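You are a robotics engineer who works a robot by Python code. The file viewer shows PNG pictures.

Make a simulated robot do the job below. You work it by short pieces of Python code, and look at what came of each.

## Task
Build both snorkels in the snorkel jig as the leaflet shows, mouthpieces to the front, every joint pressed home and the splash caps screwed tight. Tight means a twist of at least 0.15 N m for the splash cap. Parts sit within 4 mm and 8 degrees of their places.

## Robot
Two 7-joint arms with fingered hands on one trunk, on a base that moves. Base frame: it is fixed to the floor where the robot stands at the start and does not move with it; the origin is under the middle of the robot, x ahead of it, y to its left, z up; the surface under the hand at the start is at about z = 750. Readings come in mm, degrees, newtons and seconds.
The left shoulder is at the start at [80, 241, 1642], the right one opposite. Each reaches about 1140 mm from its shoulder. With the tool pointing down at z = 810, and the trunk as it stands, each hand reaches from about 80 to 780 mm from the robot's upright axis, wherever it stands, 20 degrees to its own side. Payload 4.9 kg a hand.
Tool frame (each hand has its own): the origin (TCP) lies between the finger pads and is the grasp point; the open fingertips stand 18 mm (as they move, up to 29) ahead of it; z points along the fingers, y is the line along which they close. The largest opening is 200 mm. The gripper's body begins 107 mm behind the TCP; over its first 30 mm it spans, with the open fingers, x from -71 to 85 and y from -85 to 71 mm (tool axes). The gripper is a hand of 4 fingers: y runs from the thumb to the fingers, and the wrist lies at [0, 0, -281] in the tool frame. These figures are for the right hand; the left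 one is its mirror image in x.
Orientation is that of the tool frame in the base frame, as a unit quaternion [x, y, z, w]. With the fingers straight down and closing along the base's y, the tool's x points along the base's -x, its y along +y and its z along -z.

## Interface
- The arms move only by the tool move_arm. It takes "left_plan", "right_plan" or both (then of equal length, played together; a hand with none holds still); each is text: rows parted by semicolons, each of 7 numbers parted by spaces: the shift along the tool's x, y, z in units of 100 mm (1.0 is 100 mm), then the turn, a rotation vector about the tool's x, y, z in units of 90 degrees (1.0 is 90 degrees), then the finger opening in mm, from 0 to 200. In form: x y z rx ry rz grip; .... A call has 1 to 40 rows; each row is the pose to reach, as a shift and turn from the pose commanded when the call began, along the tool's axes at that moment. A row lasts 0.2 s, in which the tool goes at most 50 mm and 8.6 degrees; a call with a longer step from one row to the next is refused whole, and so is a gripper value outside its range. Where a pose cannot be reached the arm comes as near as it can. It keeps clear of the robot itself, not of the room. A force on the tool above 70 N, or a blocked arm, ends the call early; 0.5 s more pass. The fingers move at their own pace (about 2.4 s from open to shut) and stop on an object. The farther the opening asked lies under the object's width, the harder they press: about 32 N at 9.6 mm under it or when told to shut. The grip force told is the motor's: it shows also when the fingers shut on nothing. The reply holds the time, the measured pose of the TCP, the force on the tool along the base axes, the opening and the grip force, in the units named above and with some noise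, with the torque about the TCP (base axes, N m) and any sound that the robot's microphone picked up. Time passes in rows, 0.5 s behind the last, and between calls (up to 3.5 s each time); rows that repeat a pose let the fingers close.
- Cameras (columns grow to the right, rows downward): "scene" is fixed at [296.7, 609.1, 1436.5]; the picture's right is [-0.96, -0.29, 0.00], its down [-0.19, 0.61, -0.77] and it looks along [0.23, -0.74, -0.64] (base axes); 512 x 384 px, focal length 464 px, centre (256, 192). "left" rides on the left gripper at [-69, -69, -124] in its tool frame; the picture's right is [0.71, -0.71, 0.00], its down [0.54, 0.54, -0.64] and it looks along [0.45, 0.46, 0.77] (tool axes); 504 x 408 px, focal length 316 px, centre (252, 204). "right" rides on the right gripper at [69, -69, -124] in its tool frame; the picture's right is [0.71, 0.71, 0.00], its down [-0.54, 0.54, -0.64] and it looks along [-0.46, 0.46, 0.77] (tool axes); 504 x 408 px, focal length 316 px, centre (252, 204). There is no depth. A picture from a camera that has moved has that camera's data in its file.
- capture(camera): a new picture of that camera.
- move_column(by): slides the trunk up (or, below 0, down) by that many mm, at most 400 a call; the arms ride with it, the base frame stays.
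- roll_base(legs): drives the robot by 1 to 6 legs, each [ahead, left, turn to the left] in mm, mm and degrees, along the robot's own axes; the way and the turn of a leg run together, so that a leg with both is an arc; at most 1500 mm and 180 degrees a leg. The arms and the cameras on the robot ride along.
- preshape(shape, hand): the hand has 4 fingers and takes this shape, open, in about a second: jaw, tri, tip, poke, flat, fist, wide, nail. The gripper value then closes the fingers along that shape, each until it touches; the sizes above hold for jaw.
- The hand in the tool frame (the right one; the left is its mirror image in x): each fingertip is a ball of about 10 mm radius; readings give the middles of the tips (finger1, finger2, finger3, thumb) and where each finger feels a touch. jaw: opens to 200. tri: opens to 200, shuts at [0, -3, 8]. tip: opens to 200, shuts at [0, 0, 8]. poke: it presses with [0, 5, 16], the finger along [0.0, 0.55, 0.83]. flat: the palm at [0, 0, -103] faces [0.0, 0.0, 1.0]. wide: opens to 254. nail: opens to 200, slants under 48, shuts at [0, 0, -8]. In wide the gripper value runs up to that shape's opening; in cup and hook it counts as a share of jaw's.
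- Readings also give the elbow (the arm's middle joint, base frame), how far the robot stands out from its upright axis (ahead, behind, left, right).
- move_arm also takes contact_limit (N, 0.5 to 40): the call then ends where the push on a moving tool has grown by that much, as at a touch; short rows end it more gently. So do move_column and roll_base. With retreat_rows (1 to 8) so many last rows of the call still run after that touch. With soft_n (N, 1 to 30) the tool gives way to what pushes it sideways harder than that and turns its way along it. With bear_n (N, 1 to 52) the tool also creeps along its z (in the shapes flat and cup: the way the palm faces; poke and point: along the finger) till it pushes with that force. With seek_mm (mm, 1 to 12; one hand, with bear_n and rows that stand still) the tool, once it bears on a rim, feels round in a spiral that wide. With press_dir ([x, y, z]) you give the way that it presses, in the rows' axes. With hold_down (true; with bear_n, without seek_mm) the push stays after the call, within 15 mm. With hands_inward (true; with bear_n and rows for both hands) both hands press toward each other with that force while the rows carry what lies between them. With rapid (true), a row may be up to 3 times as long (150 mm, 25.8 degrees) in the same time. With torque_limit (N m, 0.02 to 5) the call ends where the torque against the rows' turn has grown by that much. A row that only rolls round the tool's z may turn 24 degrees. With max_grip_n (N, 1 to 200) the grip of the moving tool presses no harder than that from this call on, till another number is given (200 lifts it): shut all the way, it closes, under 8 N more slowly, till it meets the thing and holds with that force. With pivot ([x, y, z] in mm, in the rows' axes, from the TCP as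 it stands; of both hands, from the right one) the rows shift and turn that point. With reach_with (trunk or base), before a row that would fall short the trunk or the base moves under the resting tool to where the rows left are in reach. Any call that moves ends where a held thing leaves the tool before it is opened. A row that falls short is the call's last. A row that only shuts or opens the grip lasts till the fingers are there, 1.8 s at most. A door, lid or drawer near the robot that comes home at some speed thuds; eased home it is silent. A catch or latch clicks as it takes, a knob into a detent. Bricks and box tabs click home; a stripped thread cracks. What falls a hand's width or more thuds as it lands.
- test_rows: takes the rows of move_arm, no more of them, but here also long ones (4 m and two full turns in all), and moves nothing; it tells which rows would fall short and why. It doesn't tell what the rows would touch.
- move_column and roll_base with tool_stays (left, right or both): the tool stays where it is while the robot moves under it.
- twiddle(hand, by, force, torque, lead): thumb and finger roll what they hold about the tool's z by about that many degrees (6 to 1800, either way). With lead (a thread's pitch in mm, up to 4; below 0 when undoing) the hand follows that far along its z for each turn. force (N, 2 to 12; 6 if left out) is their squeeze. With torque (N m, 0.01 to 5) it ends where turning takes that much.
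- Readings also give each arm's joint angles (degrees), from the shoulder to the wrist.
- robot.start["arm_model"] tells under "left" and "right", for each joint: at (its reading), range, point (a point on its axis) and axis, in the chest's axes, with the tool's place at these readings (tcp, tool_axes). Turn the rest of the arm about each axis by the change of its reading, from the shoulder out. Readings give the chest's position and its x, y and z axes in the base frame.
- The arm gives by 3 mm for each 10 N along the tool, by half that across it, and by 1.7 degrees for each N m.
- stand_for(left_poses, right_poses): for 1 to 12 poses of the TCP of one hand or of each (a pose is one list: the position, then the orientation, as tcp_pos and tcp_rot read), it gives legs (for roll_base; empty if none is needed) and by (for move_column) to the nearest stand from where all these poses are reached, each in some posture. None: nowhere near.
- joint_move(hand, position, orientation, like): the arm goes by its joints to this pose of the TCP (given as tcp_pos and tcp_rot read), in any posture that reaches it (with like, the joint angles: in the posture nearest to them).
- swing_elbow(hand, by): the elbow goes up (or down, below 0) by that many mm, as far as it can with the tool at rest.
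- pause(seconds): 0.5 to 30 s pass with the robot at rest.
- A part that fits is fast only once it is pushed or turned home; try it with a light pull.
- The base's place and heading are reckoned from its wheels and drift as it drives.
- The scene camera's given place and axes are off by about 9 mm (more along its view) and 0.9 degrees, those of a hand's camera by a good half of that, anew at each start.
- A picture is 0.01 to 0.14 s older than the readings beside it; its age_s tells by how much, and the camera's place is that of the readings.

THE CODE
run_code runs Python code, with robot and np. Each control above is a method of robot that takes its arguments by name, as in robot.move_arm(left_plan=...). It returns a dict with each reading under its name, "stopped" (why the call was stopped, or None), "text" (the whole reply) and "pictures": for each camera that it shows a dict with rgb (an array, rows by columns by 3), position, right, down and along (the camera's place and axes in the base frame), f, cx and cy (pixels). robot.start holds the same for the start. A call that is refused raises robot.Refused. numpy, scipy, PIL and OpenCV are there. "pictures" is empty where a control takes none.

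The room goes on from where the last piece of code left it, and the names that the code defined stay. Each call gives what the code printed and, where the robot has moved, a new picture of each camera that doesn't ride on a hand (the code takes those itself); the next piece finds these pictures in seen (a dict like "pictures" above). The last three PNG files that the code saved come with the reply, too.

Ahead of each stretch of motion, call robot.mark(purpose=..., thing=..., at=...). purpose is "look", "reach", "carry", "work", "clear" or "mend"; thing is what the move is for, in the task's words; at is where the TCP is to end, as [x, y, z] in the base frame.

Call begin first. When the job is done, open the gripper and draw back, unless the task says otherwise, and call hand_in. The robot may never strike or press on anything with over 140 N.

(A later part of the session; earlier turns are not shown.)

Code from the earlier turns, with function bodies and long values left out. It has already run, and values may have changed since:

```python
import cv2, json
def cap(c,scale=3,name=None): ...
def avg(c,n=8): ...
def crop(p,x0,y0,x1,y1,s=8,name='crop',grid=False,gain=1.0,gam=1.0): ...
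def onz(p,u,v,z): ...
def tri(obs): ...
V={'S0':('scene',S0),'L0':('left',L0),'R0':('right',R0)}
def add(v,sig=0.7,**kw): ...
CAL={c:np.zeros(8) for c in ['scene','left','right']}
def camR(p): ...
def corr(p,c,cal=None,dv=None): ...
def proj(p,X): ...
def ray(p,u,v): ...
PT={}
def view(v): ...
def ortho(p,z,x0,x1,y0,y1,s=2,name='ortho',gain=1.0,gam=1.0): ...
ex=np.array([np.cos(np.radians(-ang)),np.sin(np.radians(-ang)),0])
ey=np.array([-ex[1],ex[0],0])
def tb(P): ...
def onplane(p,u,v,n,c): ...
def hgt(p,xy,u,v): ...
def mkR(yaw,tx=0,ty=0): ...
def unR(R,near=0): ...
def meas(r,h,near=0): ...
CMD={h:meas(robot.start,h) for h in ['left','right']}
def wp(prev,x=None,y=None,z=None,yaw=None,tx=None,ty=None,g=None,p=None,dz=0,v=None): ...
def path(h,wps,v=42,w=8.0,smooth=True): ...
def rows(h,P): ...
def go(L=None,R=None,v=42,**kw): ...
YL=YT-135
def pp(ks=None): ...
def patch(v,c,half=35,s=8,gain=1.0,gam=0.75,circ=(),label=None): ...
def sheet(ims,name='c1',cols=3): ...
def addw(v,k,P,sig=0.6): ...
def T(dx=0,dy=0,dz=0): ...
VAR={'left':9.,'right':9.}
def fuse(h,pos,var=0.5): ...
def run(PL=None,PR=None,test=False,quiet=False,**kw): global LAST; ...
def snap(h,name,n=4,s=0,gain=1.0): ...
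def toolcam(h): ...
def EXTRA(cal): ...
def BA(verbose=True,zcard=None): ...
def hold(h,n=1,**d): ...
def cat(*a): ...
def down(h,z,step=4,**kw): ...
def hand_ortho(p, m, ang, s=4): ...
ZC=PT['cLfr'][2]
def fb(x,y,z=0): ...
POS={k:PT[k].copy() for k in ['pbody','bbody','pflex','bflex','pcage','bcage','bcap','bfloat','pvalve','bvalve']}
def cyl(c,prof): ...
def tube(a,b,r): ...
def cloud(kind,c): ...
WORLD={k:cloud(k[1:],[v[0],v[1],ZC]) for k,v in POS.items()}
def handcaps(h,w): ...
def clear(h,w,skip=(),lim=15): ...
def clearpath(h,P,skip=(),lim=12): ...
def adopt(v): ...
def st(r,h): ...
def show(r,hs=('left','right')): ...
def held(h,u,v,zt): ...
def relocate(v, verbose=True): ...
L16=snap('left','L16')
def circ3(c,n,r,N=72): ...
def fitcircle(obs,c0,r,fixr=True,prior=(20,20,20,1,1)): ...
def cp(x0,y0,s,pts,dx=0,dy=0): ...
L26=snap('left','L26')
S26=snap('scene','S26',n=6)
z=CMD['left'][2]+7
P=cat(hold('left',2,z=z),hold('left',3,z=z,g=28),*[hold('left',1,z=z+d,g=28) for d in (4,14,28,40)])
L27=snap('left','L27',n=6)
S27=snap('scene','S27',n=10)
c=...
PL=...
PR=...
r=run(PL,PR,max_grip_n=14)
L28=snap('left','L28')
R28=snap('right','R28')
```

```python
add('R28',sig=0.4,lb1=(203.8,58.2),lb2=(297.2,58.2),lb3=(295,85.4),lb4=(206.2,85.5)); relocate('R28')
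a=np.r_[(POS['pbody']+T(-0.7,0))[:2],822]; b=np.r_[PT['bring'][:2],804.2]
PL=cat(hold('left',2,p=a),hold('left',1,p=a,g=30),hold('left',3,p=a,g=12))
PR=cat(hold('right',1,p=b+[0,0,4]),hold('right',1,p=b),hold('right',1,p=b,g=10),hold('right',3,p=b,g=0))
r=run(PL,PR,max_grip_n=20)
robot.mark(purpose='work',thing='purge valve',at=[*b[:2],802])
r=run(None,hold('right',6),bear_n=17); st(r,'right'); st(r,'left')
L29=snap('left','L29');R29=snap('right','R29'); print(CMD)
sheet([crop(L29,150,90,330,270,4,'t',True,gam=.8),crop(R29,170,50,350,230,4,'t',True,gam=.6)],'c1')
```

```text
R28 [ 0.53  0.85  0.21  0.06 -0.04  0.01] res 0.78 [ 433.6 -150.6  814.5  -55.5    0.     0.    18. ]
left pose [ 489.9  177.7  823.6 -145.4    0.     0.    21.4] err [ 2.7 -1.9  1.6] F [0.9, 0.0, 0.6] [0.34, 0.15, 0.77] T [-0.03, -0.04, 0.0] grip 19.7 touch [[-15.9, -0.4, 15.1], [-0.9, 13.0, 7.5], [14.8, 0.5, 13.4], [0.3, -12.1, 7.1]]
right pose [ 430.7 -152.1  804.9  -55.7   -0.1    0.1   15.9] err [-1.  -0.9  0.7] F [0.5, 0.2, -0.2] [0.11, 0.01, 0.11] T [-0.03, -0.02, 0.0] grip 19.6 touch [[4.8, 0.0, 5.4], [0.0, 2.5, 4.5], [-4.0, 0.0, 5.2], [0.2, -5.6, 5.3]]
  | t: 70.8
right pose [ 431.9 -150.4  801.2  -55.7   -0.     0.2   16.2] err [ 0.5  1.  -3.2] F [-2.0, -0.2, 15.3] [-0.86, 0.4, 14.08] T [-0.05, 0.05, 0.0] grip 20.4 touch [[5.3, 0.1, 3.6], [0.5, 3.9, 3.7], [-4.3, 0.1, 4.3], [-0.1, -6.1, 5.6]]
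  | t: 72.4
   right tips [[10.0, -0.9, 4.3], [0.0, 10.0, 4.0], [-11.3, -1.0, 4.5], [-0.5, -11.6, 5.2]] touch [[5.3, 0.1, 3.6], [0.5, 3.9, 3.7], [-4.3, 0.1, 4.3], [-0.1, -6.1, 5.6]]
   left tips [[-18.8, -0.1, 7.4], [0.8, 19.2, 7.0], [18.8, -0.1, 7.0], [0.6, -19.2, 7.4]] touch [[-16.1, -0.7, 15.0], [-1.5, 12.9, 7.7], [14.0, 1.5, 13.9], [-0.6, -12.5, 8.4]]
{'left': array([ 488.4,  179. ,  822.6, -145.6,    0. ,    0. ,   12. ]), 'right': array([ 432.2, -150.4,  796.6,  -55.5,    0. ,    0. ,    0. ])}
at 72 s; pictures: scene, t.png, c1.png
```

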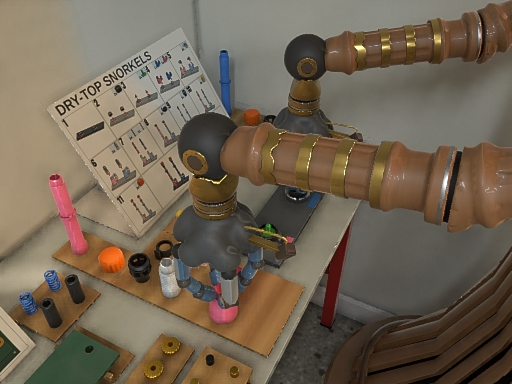

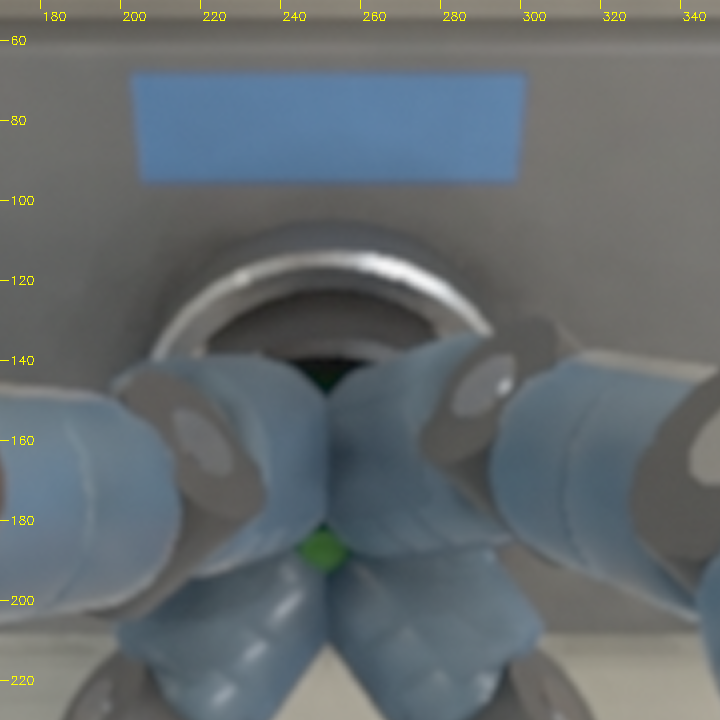

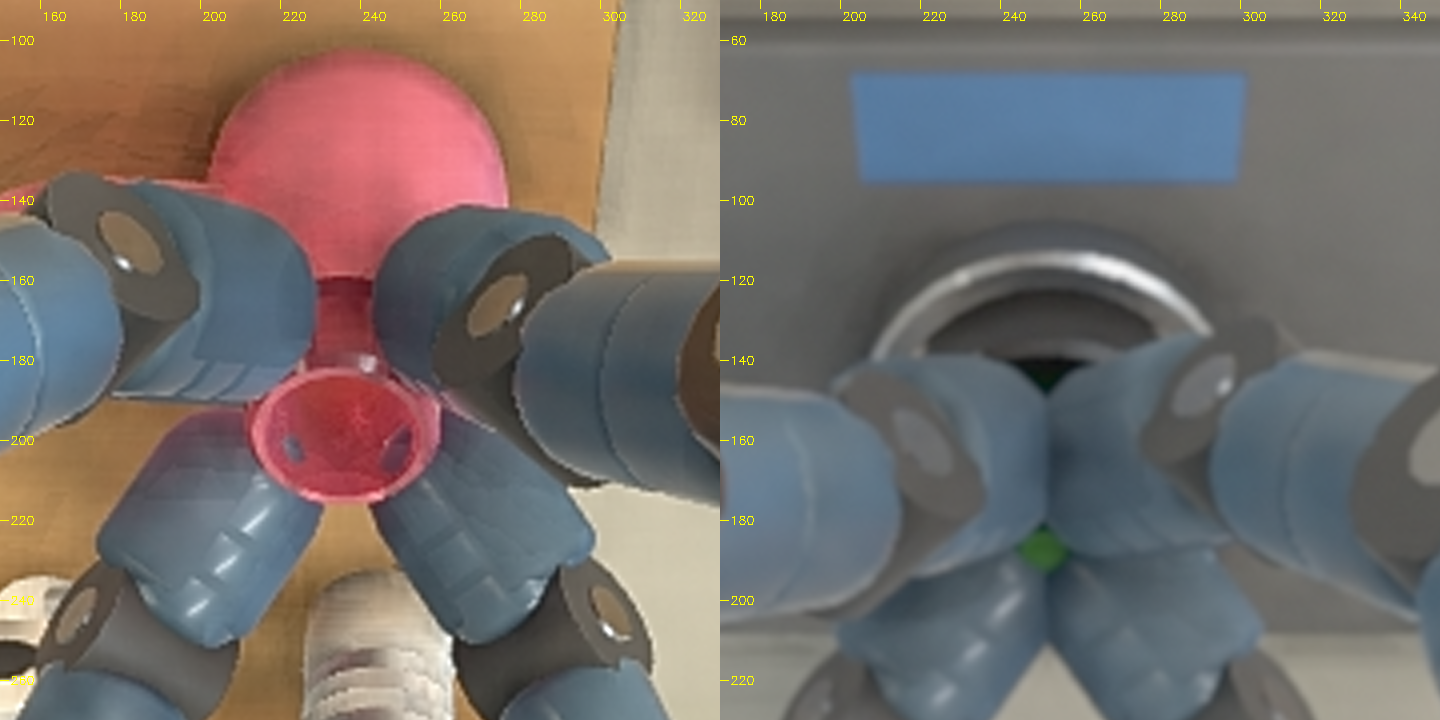

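```python
robot.mark(purpose='clear',thing='purge valve',at=[*CMD['right'][:2],830])
z=CMD['right'][2]+7.5
r=run(None,cat(hold('right',2,z=z),hold('right',2,z=z,g=26)),quiet=True)
del WORLD['pbody']
PR=path('right',[dict(dz=25,v=14),dict(p=[425,-200,872],g=40),dict(p=[413,-295,872],g=44),dict(p=[*POS['bbody'][:2],852],v=20),dict(z=823,v=12)],34)
PL=path('left',[dict(z=850,v=12),dict(p=[484,160,888],v=22),dict(p=[463,20,888],v=28),dict(p=[*PT['pring'][:2],878],v=16)])
print(clearpath('left',PL),clearpath('right',PR,['bpurge']),len(PL),len(PR))
robot.mark(purpose='carry',thing='pink body',at=[*PT['pring'][:2],878])
VAR['right']=4
r=run(PL,PR)
L30=snap('left','L30');R30=snap('right','R30');S30=snap('scene','S30',n=6); print(CMD)
sheet([crop(L30,110,20,340,250,4,'t',True,gam=.8),crop(S30,230,160,322,252,8,'t',True,gam=.7)],'c1')
sheet([patch('L30',PT['pring'],36,circ=[21.3,27.2]),patch('L30',[*CMD['left'][:2],CMD['left'][2]-69],36,circ=[24]),patch('R30',POS['bbody'],36,circ=[10,12.5])],'c2')
```

```text
{} {'bbody': 6.4} 13 13
left pose [ 458.8   -5.5  877.4 -145.6    0.1    0.    21.4] err [-0.7 -1.3 -0.6] F [-0.2, -0.2, 0.3]  T [0.0, -0.01, 0.0] grip 20.4 touch [[-16.2, -1.4, 15.2], [-1.1, 11.3, 7.7], [15.1, 0.5, 13.5], [-0.2, -13.5, 8.0]]
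right pose [ 411.3 -314.9  822.   -55.7    0.1    0.1   43.7] err [ 0.1 -1.9 -1. ] F [0.0, 0.2, -1.0]  T [0.01, -0.04, -0.02] grip 0.0 touch None
  | t: 77.4
{'left': array([ 459.1,   -5.2,  877. , -145.6,    0. ,    0. ,   12. ]), 'right': array([ 411.2, -314.5,  822.7,  -55.5,    0. ,    0. ,   44. ])}
at 77 s; pictures: scene, t.png, c1.png, c2.png
```

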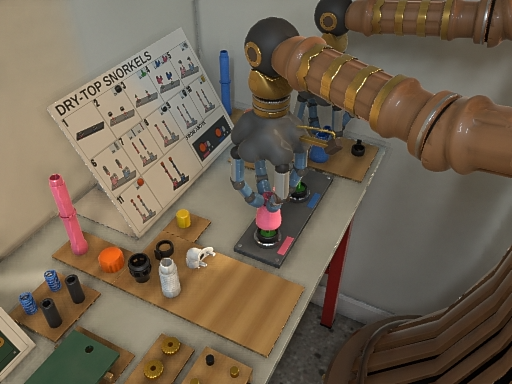

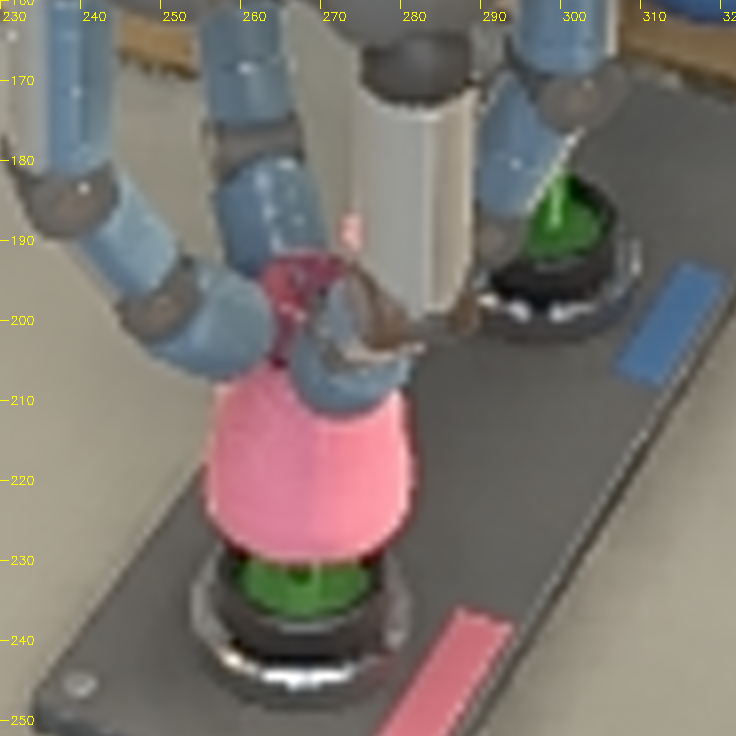

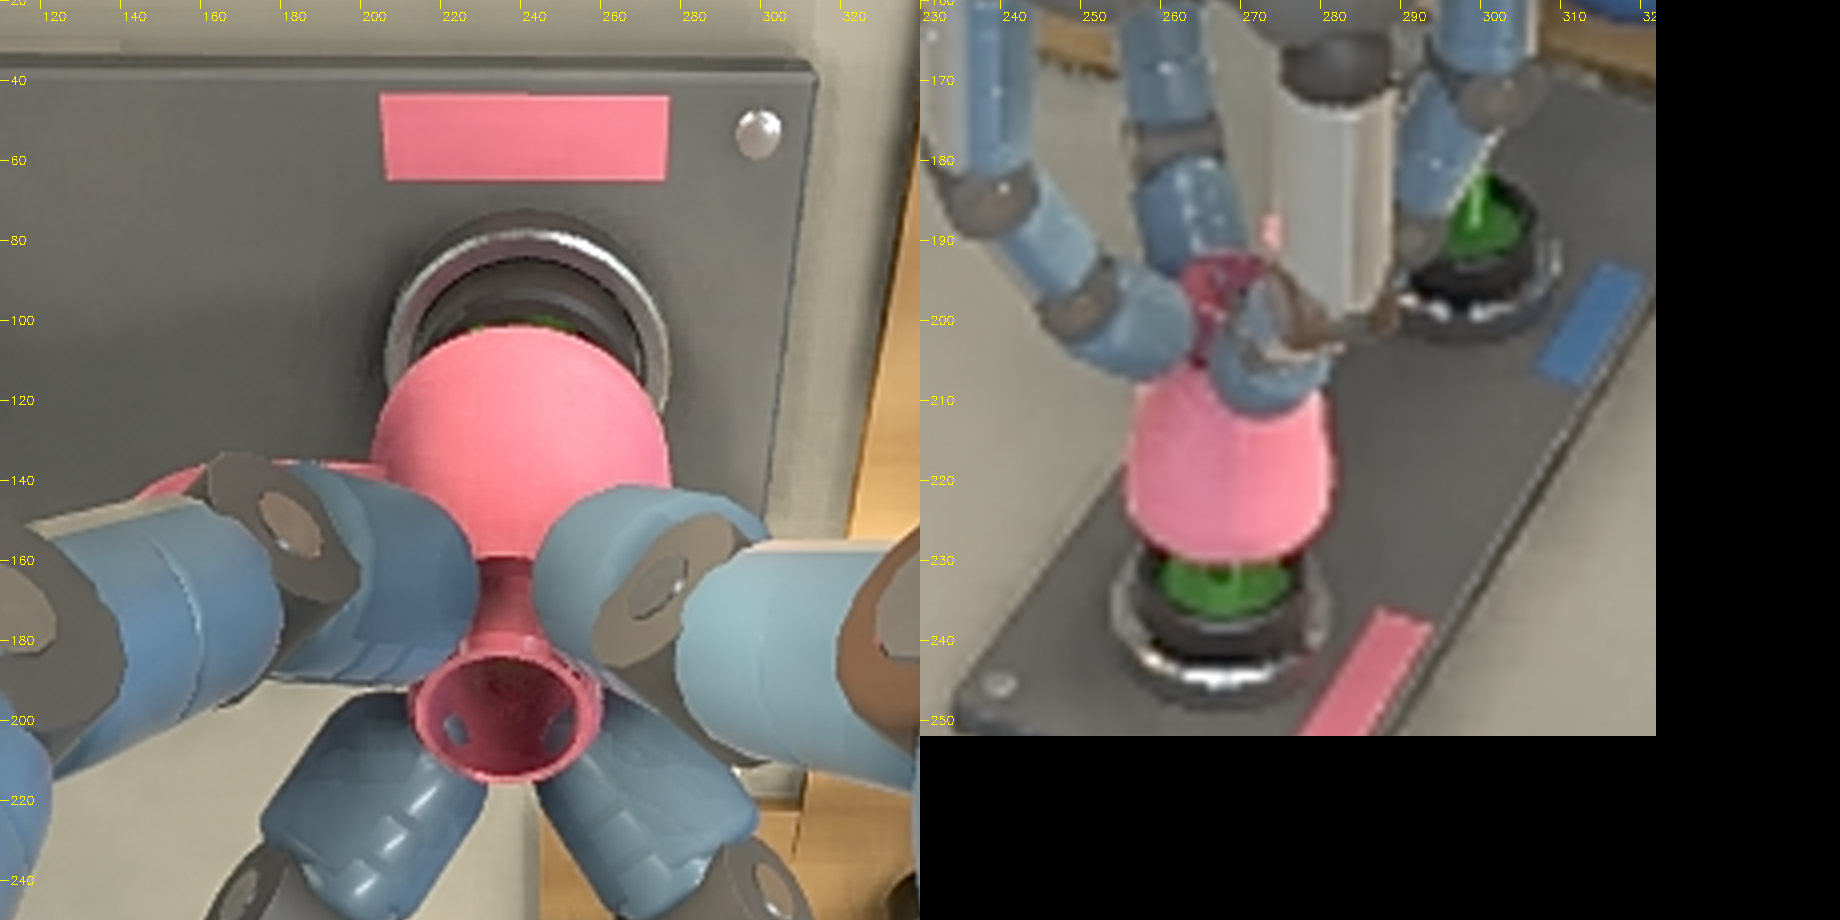

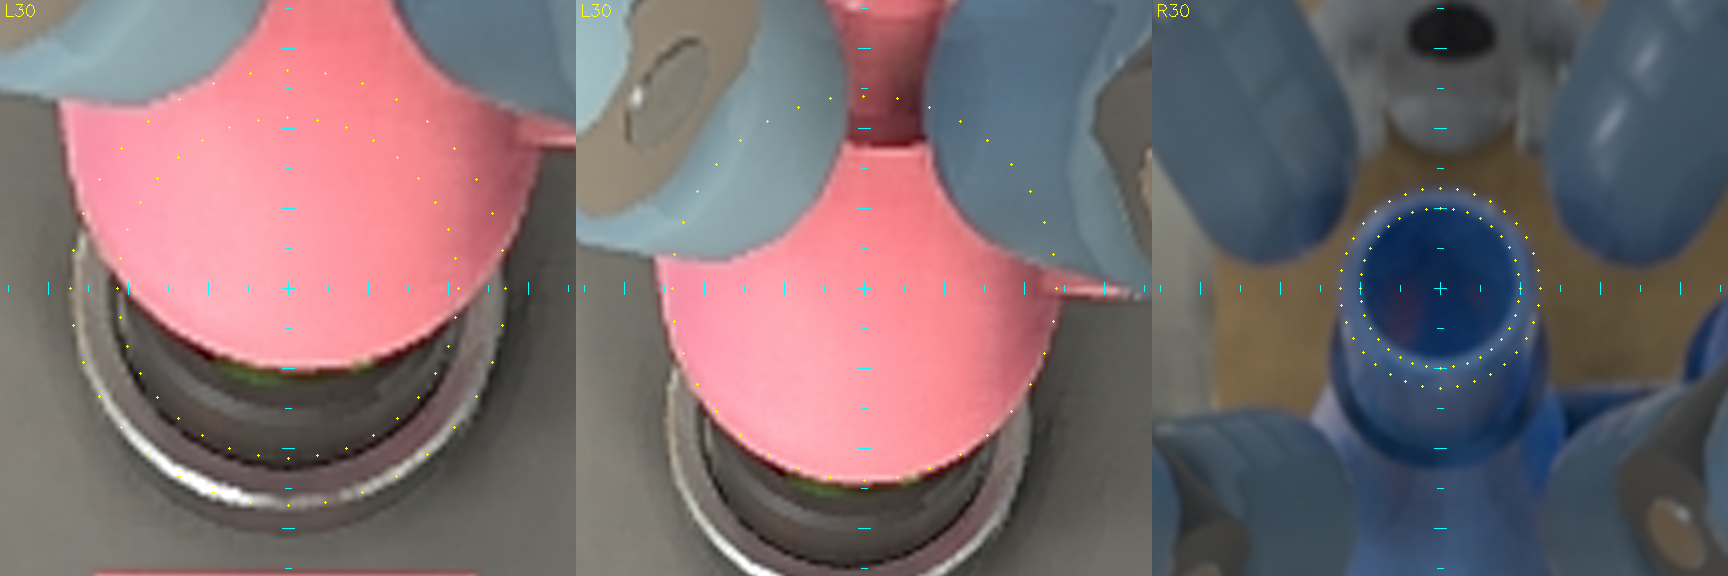

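```python
add('L30',sig=0.4,lp1=(204.9,43.3),lp2=(277.6,43.9),lp3=(276.4,65.2),lp4=(206.7,65),sFL=(299.7,53.7)); relocate('L30')
def edgeline(p,x0,x1,y0,y1,ch=lambda a:a[...,0]-a[...,1]):
    A=ch(p['rgb']); out=[]
    for x in range(x0,x1):
        col=A[y0:y1,x]; g=np.diff(col); i=g.argmax(); lo=max(0,i-1); hi=min(len(g),i+2); w=np.clip(g[lo:hi],0,None); out.append((x+.5,y0+1+(np.arange(lo,hi)*w).sum()/w.sum()))
    return np.array(out)
for v,a in [('L16',(186,208,92,103)),('L30',(180,203,130,139)),('L29',(180,200,130,139)),('L1',(262,277,167,177))]:
    e=edgeline(V[v][1],*a); z=(CMD['left'][2]-69+38) if v=='L30' else ZC+38
    P=np.array([tb(onz(view(v),*uv,z)) for uv in e]); k=np.polyfit(P[:,1],P[:,0],1); print(v,'slope deg',np.degrees(np.arctan(k[0])).round(1),P[0],P[-1])
sheet([crop(L30,135,120,225,160,10,'t',True),crop(L16,150,85,240,125,10,'t',True),crop(L29,135,120,225,160,10,'t',True),crop(L28,135,160,225,215,10,'t',True)],'c1',2)
```

```text
L30 [ 0.21 -0.11  0.06 -0.02 -0.02  0.03] res 0.52 [ 459.3   -5.3  877.1 -145.6    0.     0.    12. ]
L16 slope deg 0.2 [429.8 229.9 791.4] [429.8 244.5 791.4]
code53:6: RuntimeWarning: invalid value encountered in scalar divide
  col=A[y0:y1,x]; g=np.diff(col); i=g.argmax(); lo=max(0,i-1); hi=min(len(g),i+2); w=np.clip(g[lo:hi],0,None); out.append((x+.5,y0+1+(np.arange(lo,hi)*w).sum()/w.sum()))
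Traceback (most recent call last):
  File "code53", line 10, in <module>
    P=np.array([tb(onz(view(v),*uv,z)) for uv in e]); k=np.polyfit(P[:,1],P[:,0],1); print(v,'slope deg',np.degrees(np.arctan(k[0])).round(1),P[0],P[-1])
                                                        ~~~~~~~~~~^^^^^^^^^^^^^^^^^
numpy.linalg.LinAlgError: SVD did not converge in Linear Least Squares
at 77 s; pictures: none, as the robot has not moved
```

```python
sheet([crop(L30,135,120,225,160,9,'t',True),crop(L16,150,85,240,125,9,'t',True),crop(L29,135,120,225,160,9,'t',True),crop(L28,135,160,225,215,9,'t',True)],'c1',2)
for v,a in [('L30',(186,203,131,138)),('L29',(186,200,131,138))]:
    e=edgeline(V[v][1],*a); e=e[np.isfinite(e[:,1])]; print(v,np.round(e[:,1],1))
```

```text
L30 [133.6 133.9 134.3 134.6 134.8 134.9 135.  135.1 135.1 135.2 135.5 135.7 135.8 135.8 135.9]
L29 [132.  132.  132.  132.6 133.  133.6 133.7 134.1 134.3 134.6 134.6 134.8 135.  135.1]
at 77 s; pictures: t.png, c1.png
```

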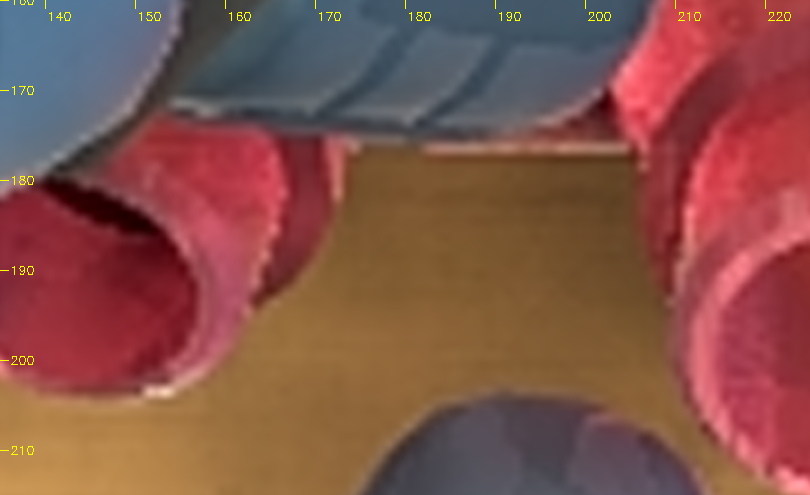

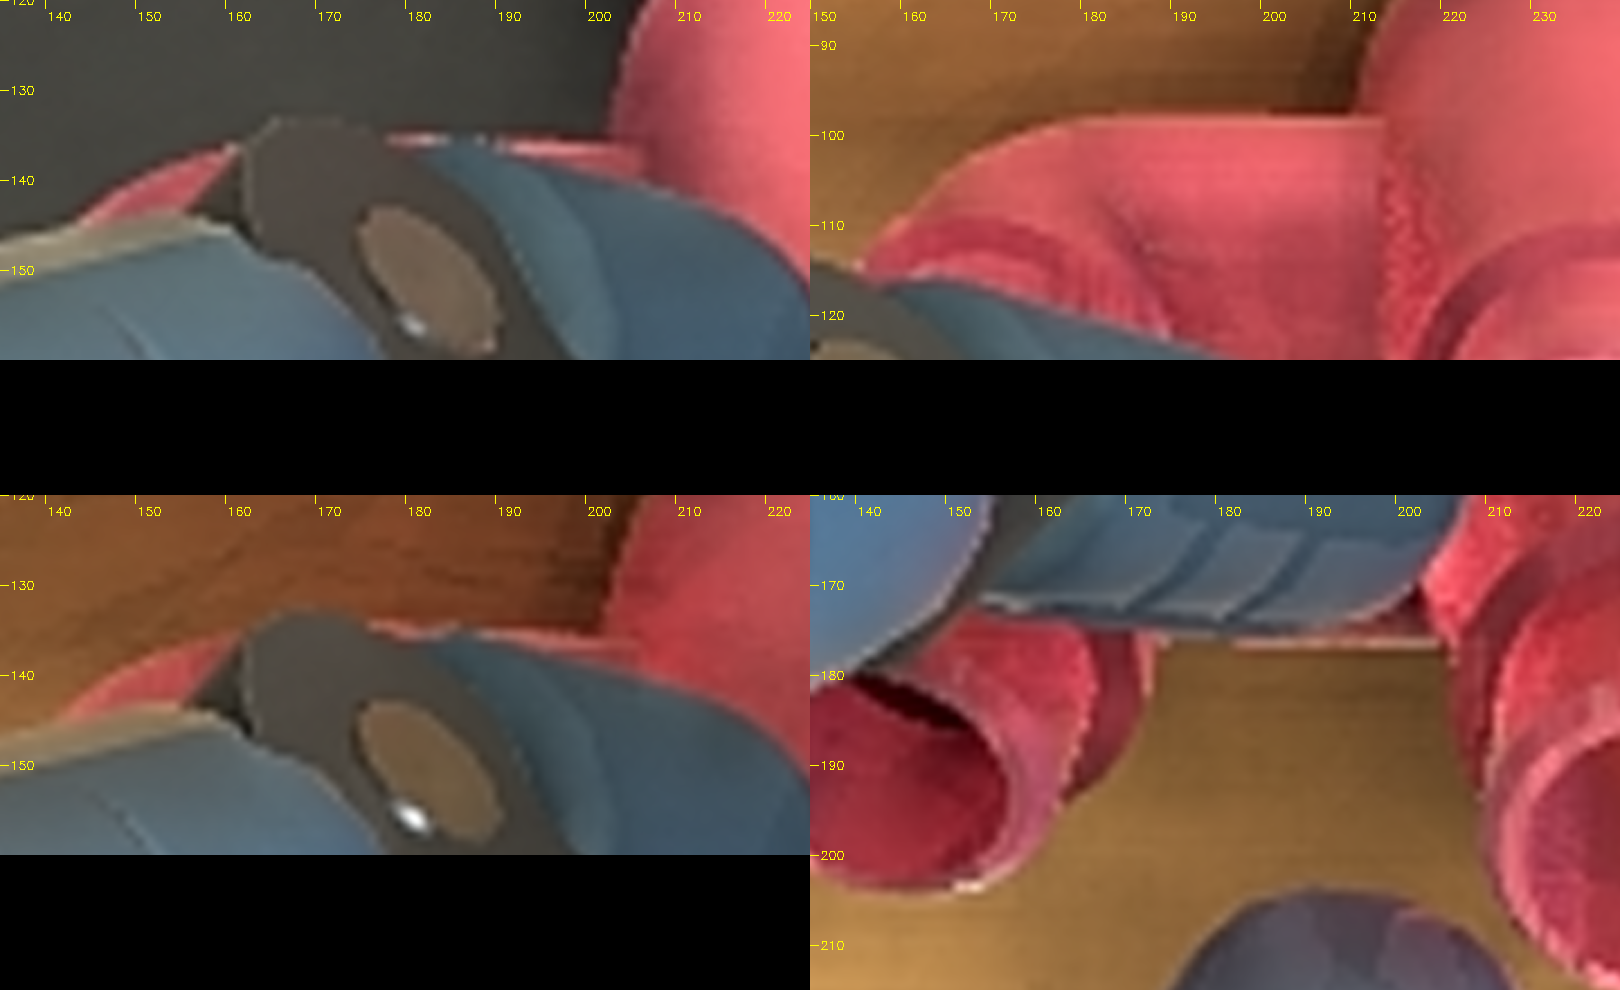

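```python
tg=PT['pring']+T(0,-0.6)
robot.mark(purpose='carry',thing='pink body',at=[*tg[:2],843])
P=np.array([wp(CMD['left'],p=[*tg[:2],z],yaw=YL+2.5) for z in np.arange(873,836,-4.)])
r=run(P,contact_limit=6,max_grip_n=30); CMD['left'][3]=YL+2.5
L31=snap('left','L31');S31=snap('scene','S31',n=6); print(CMD['left'])
sheet([crop(L31,140,40,340,240,4,'t',True,gam=.8),crop(S31,235,175,305,255,10,'t',True,gam=.7)],'c1')
```

```text
left pose [ 460.    -5.3  842.7 -142.8   -0.1   -0.    21.5] err [ 0.6 -0.5  5.7] F [1.0, 0.7, -1.4]  T [-0.1, -0.07, 0.0] grip 29.7 touch [[-16.4, -1.2, 15.6], [-0.8, 12.8, 9.1], [15.3, 0.2, 15.1], [-0.4, -14.1, 6.8]]
  | t: 80.0 | heard: snap | stopped in row 10 (left hand): the force on the tool changed by as much as was asked; the commanded pose now lies on the row's line, as far along as the tool got
[ 460.    -4.6  843.2 -143.1   -0.1   -0.    12. ]
at 80 s; pictures: scene, t.png, c1.png
```

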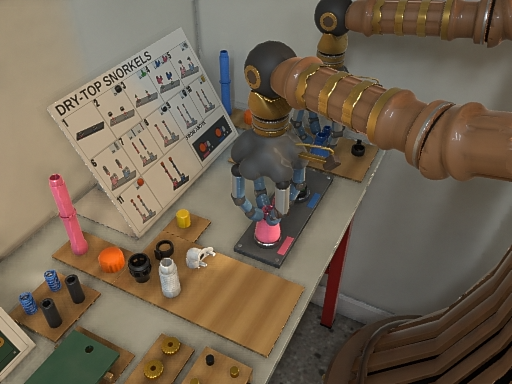

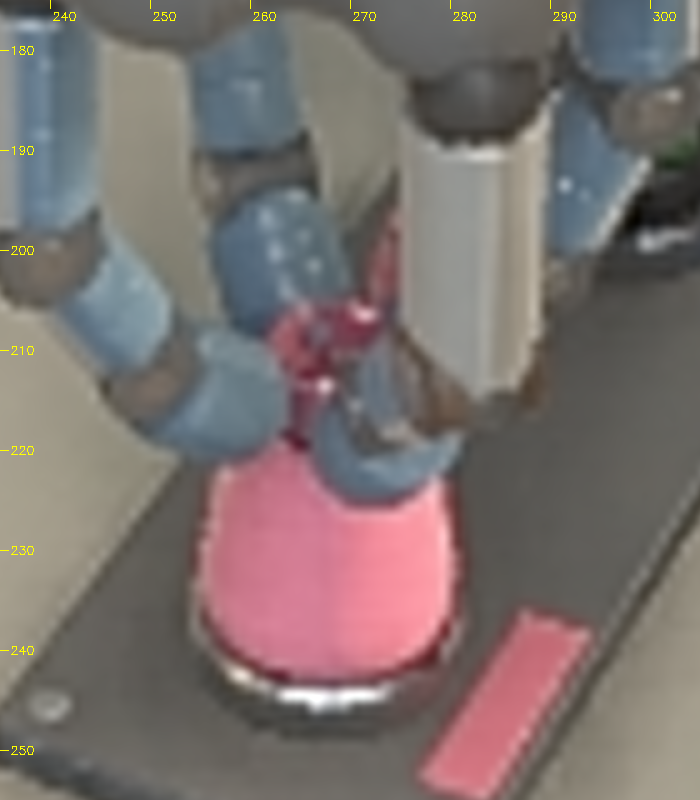

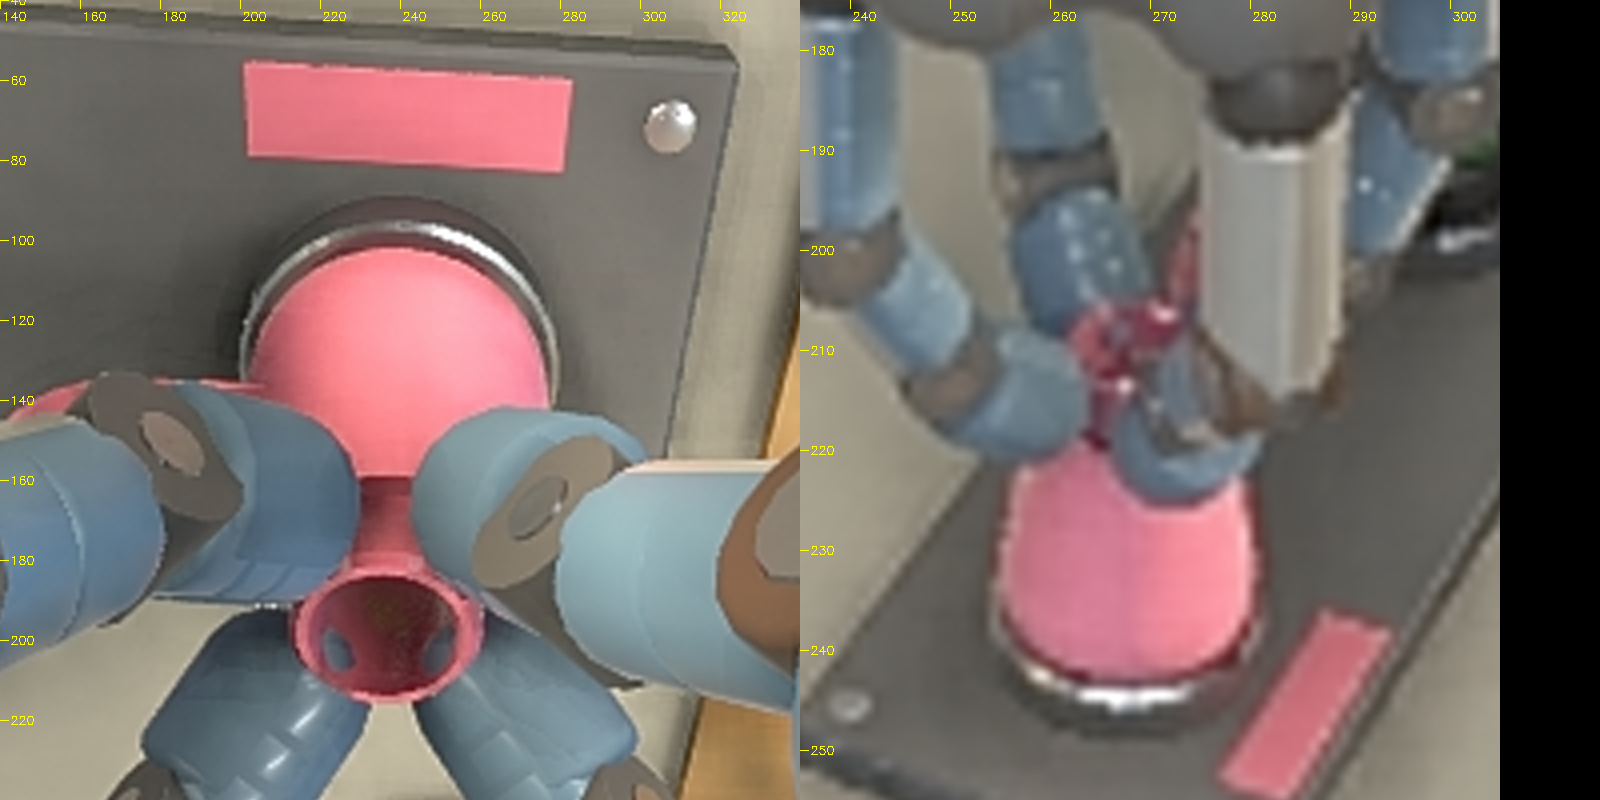

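```python
robot.mark(purpose='work',thing='pink body',at=[*CMD['left'][:2],842])
CMD['left'][4:6]=0
r=run(hold('left',5),bear_n=18)
z=CMD['left'][2]; VAR['left']=100
r=run(cat(hold('left',1,z=z+4),hold('left',3,z=z+8.5)))
```

```text
left pose [ 460.4   -5.5  842.5 -142.8   -0.     0.1   22.4] err [ 0.4 -0.9 -0.7] F [-4.3, 1.7, 17.6] [-2.79, 2.13, 15.98] T [-0.02, 0.06, 0.07] grip 30.7 touch [[-16.3, -0.7, 15.9], [-0.6, 12.0, 8.0], [14.6, 0.6, 15.7], [1.1, -12.8, 6.5]]
  | t: 81.1
left pose [ 460.    -5.2  842.7 -142.8   -0.     0.1   22.1] err [-1.   0.5 -3. ] F [1.0, 0.5, -7.3] [0.49, -0.12, -5.49] T [-0.04, -0.07, 0.06] grip 29.6 touch [[-15.6, -0.7, 16.1], [-0.4, 13.2, 8.9], [14.7, -0.2, 15.7], [0.0, -13.4, 7.0]]
  | t: 82.0
at 82 s; pictures: scene
```

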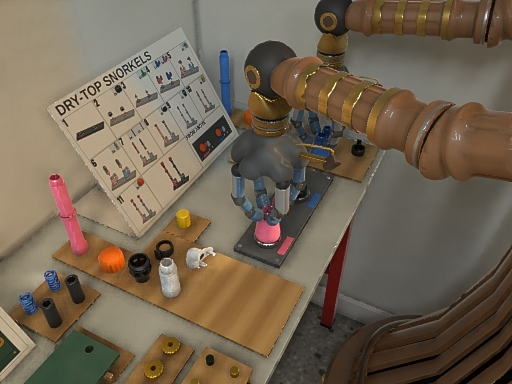

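```python
robot.mark(purpose='reach',thing='blue body',at=[*POS['bbody'][:2],823.2])
b=np.r_[(POS['bbody']+T(0.6,0))[:2],823.2]; z=CMD['left'][2]-2.2
PL=cat(hold('left',2,z=z),hold('left',1,z=z,g=34),hold('left',2,z=z,g=46))
PR=cat(hold('right',2,p=b),hold('right',1,p=b,g=30),hold('right',2,p=b,g=12))
r=run(PL,PR,max_grip_n=30)
def side(p,c,n,e,half=45,s=8,gam=.8,label=''):
    nn=int(2*half*s); a=(np.arange(nn)+.5)/s-half; Z,A=np.meshgrid(-a,a,indexing='ij'); X=np.asarray(c)+A[...,None]*e+Z[...,None]*np.array([0,0,1.])
    uv=(proj(p,X)-.5).astype(np.float32); o=cv2.remap(p['rgb'].astype(np.float32),uv[...,0],uv[...,1],cv2.INTER_CUBIC); o=np.ascontiguousarray((255*(np.clip(o,0,255)/255)**gam).astype(np.uint8))
    for i in range(-40,41,10):
        for j in range(-40,41,10): cv2.circle(o,(int(nn/2+i*s),int(nn/2+j*s)),2 if i==0 or j==0 else 1,(0,255,255),-1)
    cv2.putText(o,label,(4,16),0,0.55,(255,255,0),1); return o
c=fb(554.5,195,ZC); cb=fb(550,-237.7,ZC)
sheet([patch('L0',c+T(-15,0,30),45,6,gam=1.3),side(view('S0'),c+T(-15,0,20),ey,-ex,45,6,1.3),patch('R0',cb+T(-15,0,30),45,6,gam=1),side(view('S0'),cb+T(-15,0,20),ey,-ex,45,6,1),side(view('L1'),c+T(-30,0,20),ex,-ey,45,6,1.5),side(view('R22'),cb+T(-30,0,20),ex,-ey,45,6,1)],'c1')
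```

```text
left pose [ 459.9   -5.5  842.3 -142.9    0.2    0.1   45.7] err [ 0.  -0.2 -0.4] F [0.3, -0.6, -0.1] [0.42, -0.04, -0.74] T [-0.05, 0.0, 0.01] grip 0.0 touch None
right pose [ 411.7 -313.5  822.6  -55.7    0.1    0.1   28.2] err [-0.1 -0.4 -0.6] F [-0.1, -0.6, 0.3] [0.16, 0.02, -0.13] T [0.01, 0.02, 0.01] grip 29.4 touch [[13.9, -0.8, 9.4], [0.6, 12.8, 8.0], [-13.6, 1.6, 11.1], [-0.7, -11.4, 6.2]]
  | t: 84.4
at 84 s; pictures: scene, c1.png
```

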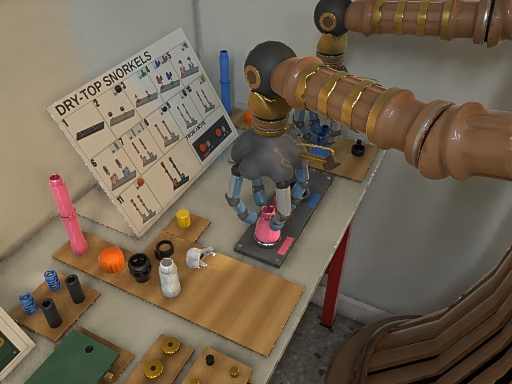

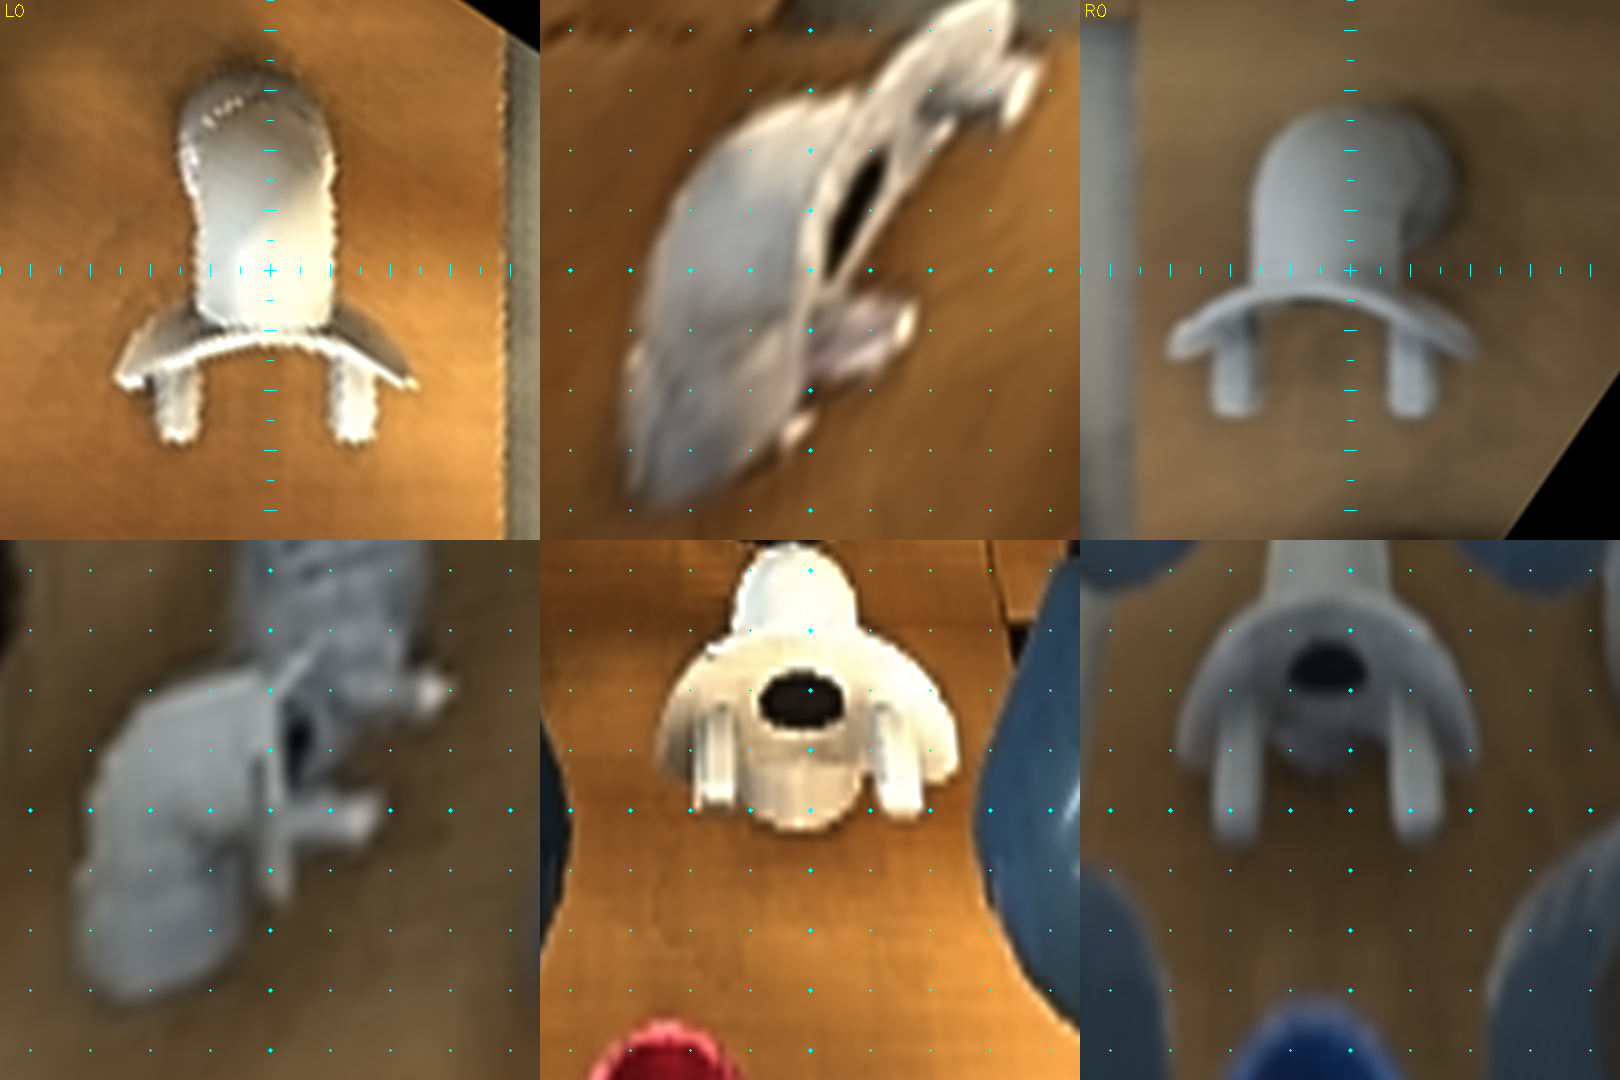

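```python
WORLD['pbody']=cloud('body',[*PT['pring'][:2],774]); del WORLD['bbody']
PL=path('left',[dict(z=872,v=14),dict(p=[500,40,882],yaw=YL,g=50),dict(p=[*POS['pmouth'][:2],862],v=28)],30)
PR=path('right',[dict(z=850,v=11),dict(p=[413,-295,888],v=18),dict(p=[429,-175,888],v=26),dict(p=[*PT['bring'][:2],878],v=16)])
print(clearpath('left',PL),clearpath('right',PR),len(PL),len(PR))
robot.mark(purpose='carry',thing='blue body',at=[*PT['bring'][:2],878])
r=run(PL,PR)
L32=snap('left','L32',n=6);R32=snap('right','R32',n=6);S32=snap('scene','S32',n=6); print(CMD)
sheet([crop(L32,140,40,340,240,4,'t',True,gam=1.2),crop(R32,130,10,350,230,4,'t',True,gam=.7)],'c1')
sheet([patch('R32',PT['bring'],36,circ=[21.3,27.2]),patch('R32',[*CMD['right'][:2],CMD['right'][2]-69],36,circ=[24.4]),crop(S32,250,150,346,246,6,'t',True,gam=.7)],'c2')
```

```text
{'pbody': 6.1} {} 10 14
left pose [ 579.9   92.   863.  -145.4   -0.     0.1   49.7] err [-0.9  1.7  1. ] F [-0.5, -0.4, 0.0]  T [-0.01, -0.01, 0.02] grip 0.0 touch None
right pose [ 431.6 -149.7  877.3  -55.7   -0.     0.2   28.2] err [-0.1  1.5 -0.7] F [0.3, 1.0, -0.7]  T [0.01, -0.01, 0.02] grip 29.8 touch [[14.1, -0.7, 10.9], [1.2, 13.2, 6.7], [-14.8, 0.7, 11.0], [-1.0, -12.1, 6.2]]
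  | t: 87.5
{'left': array([ 580.5,   91.7,  862.5, -145.6,    0. ,    0. ,   50. ]), 'right': array([ 431.6, -149.8,  877.4,  -55.5,    0. ,    0. ,   12. ])}
at 88 s; pictures: scene, c1.png, t.png, c2.png
```

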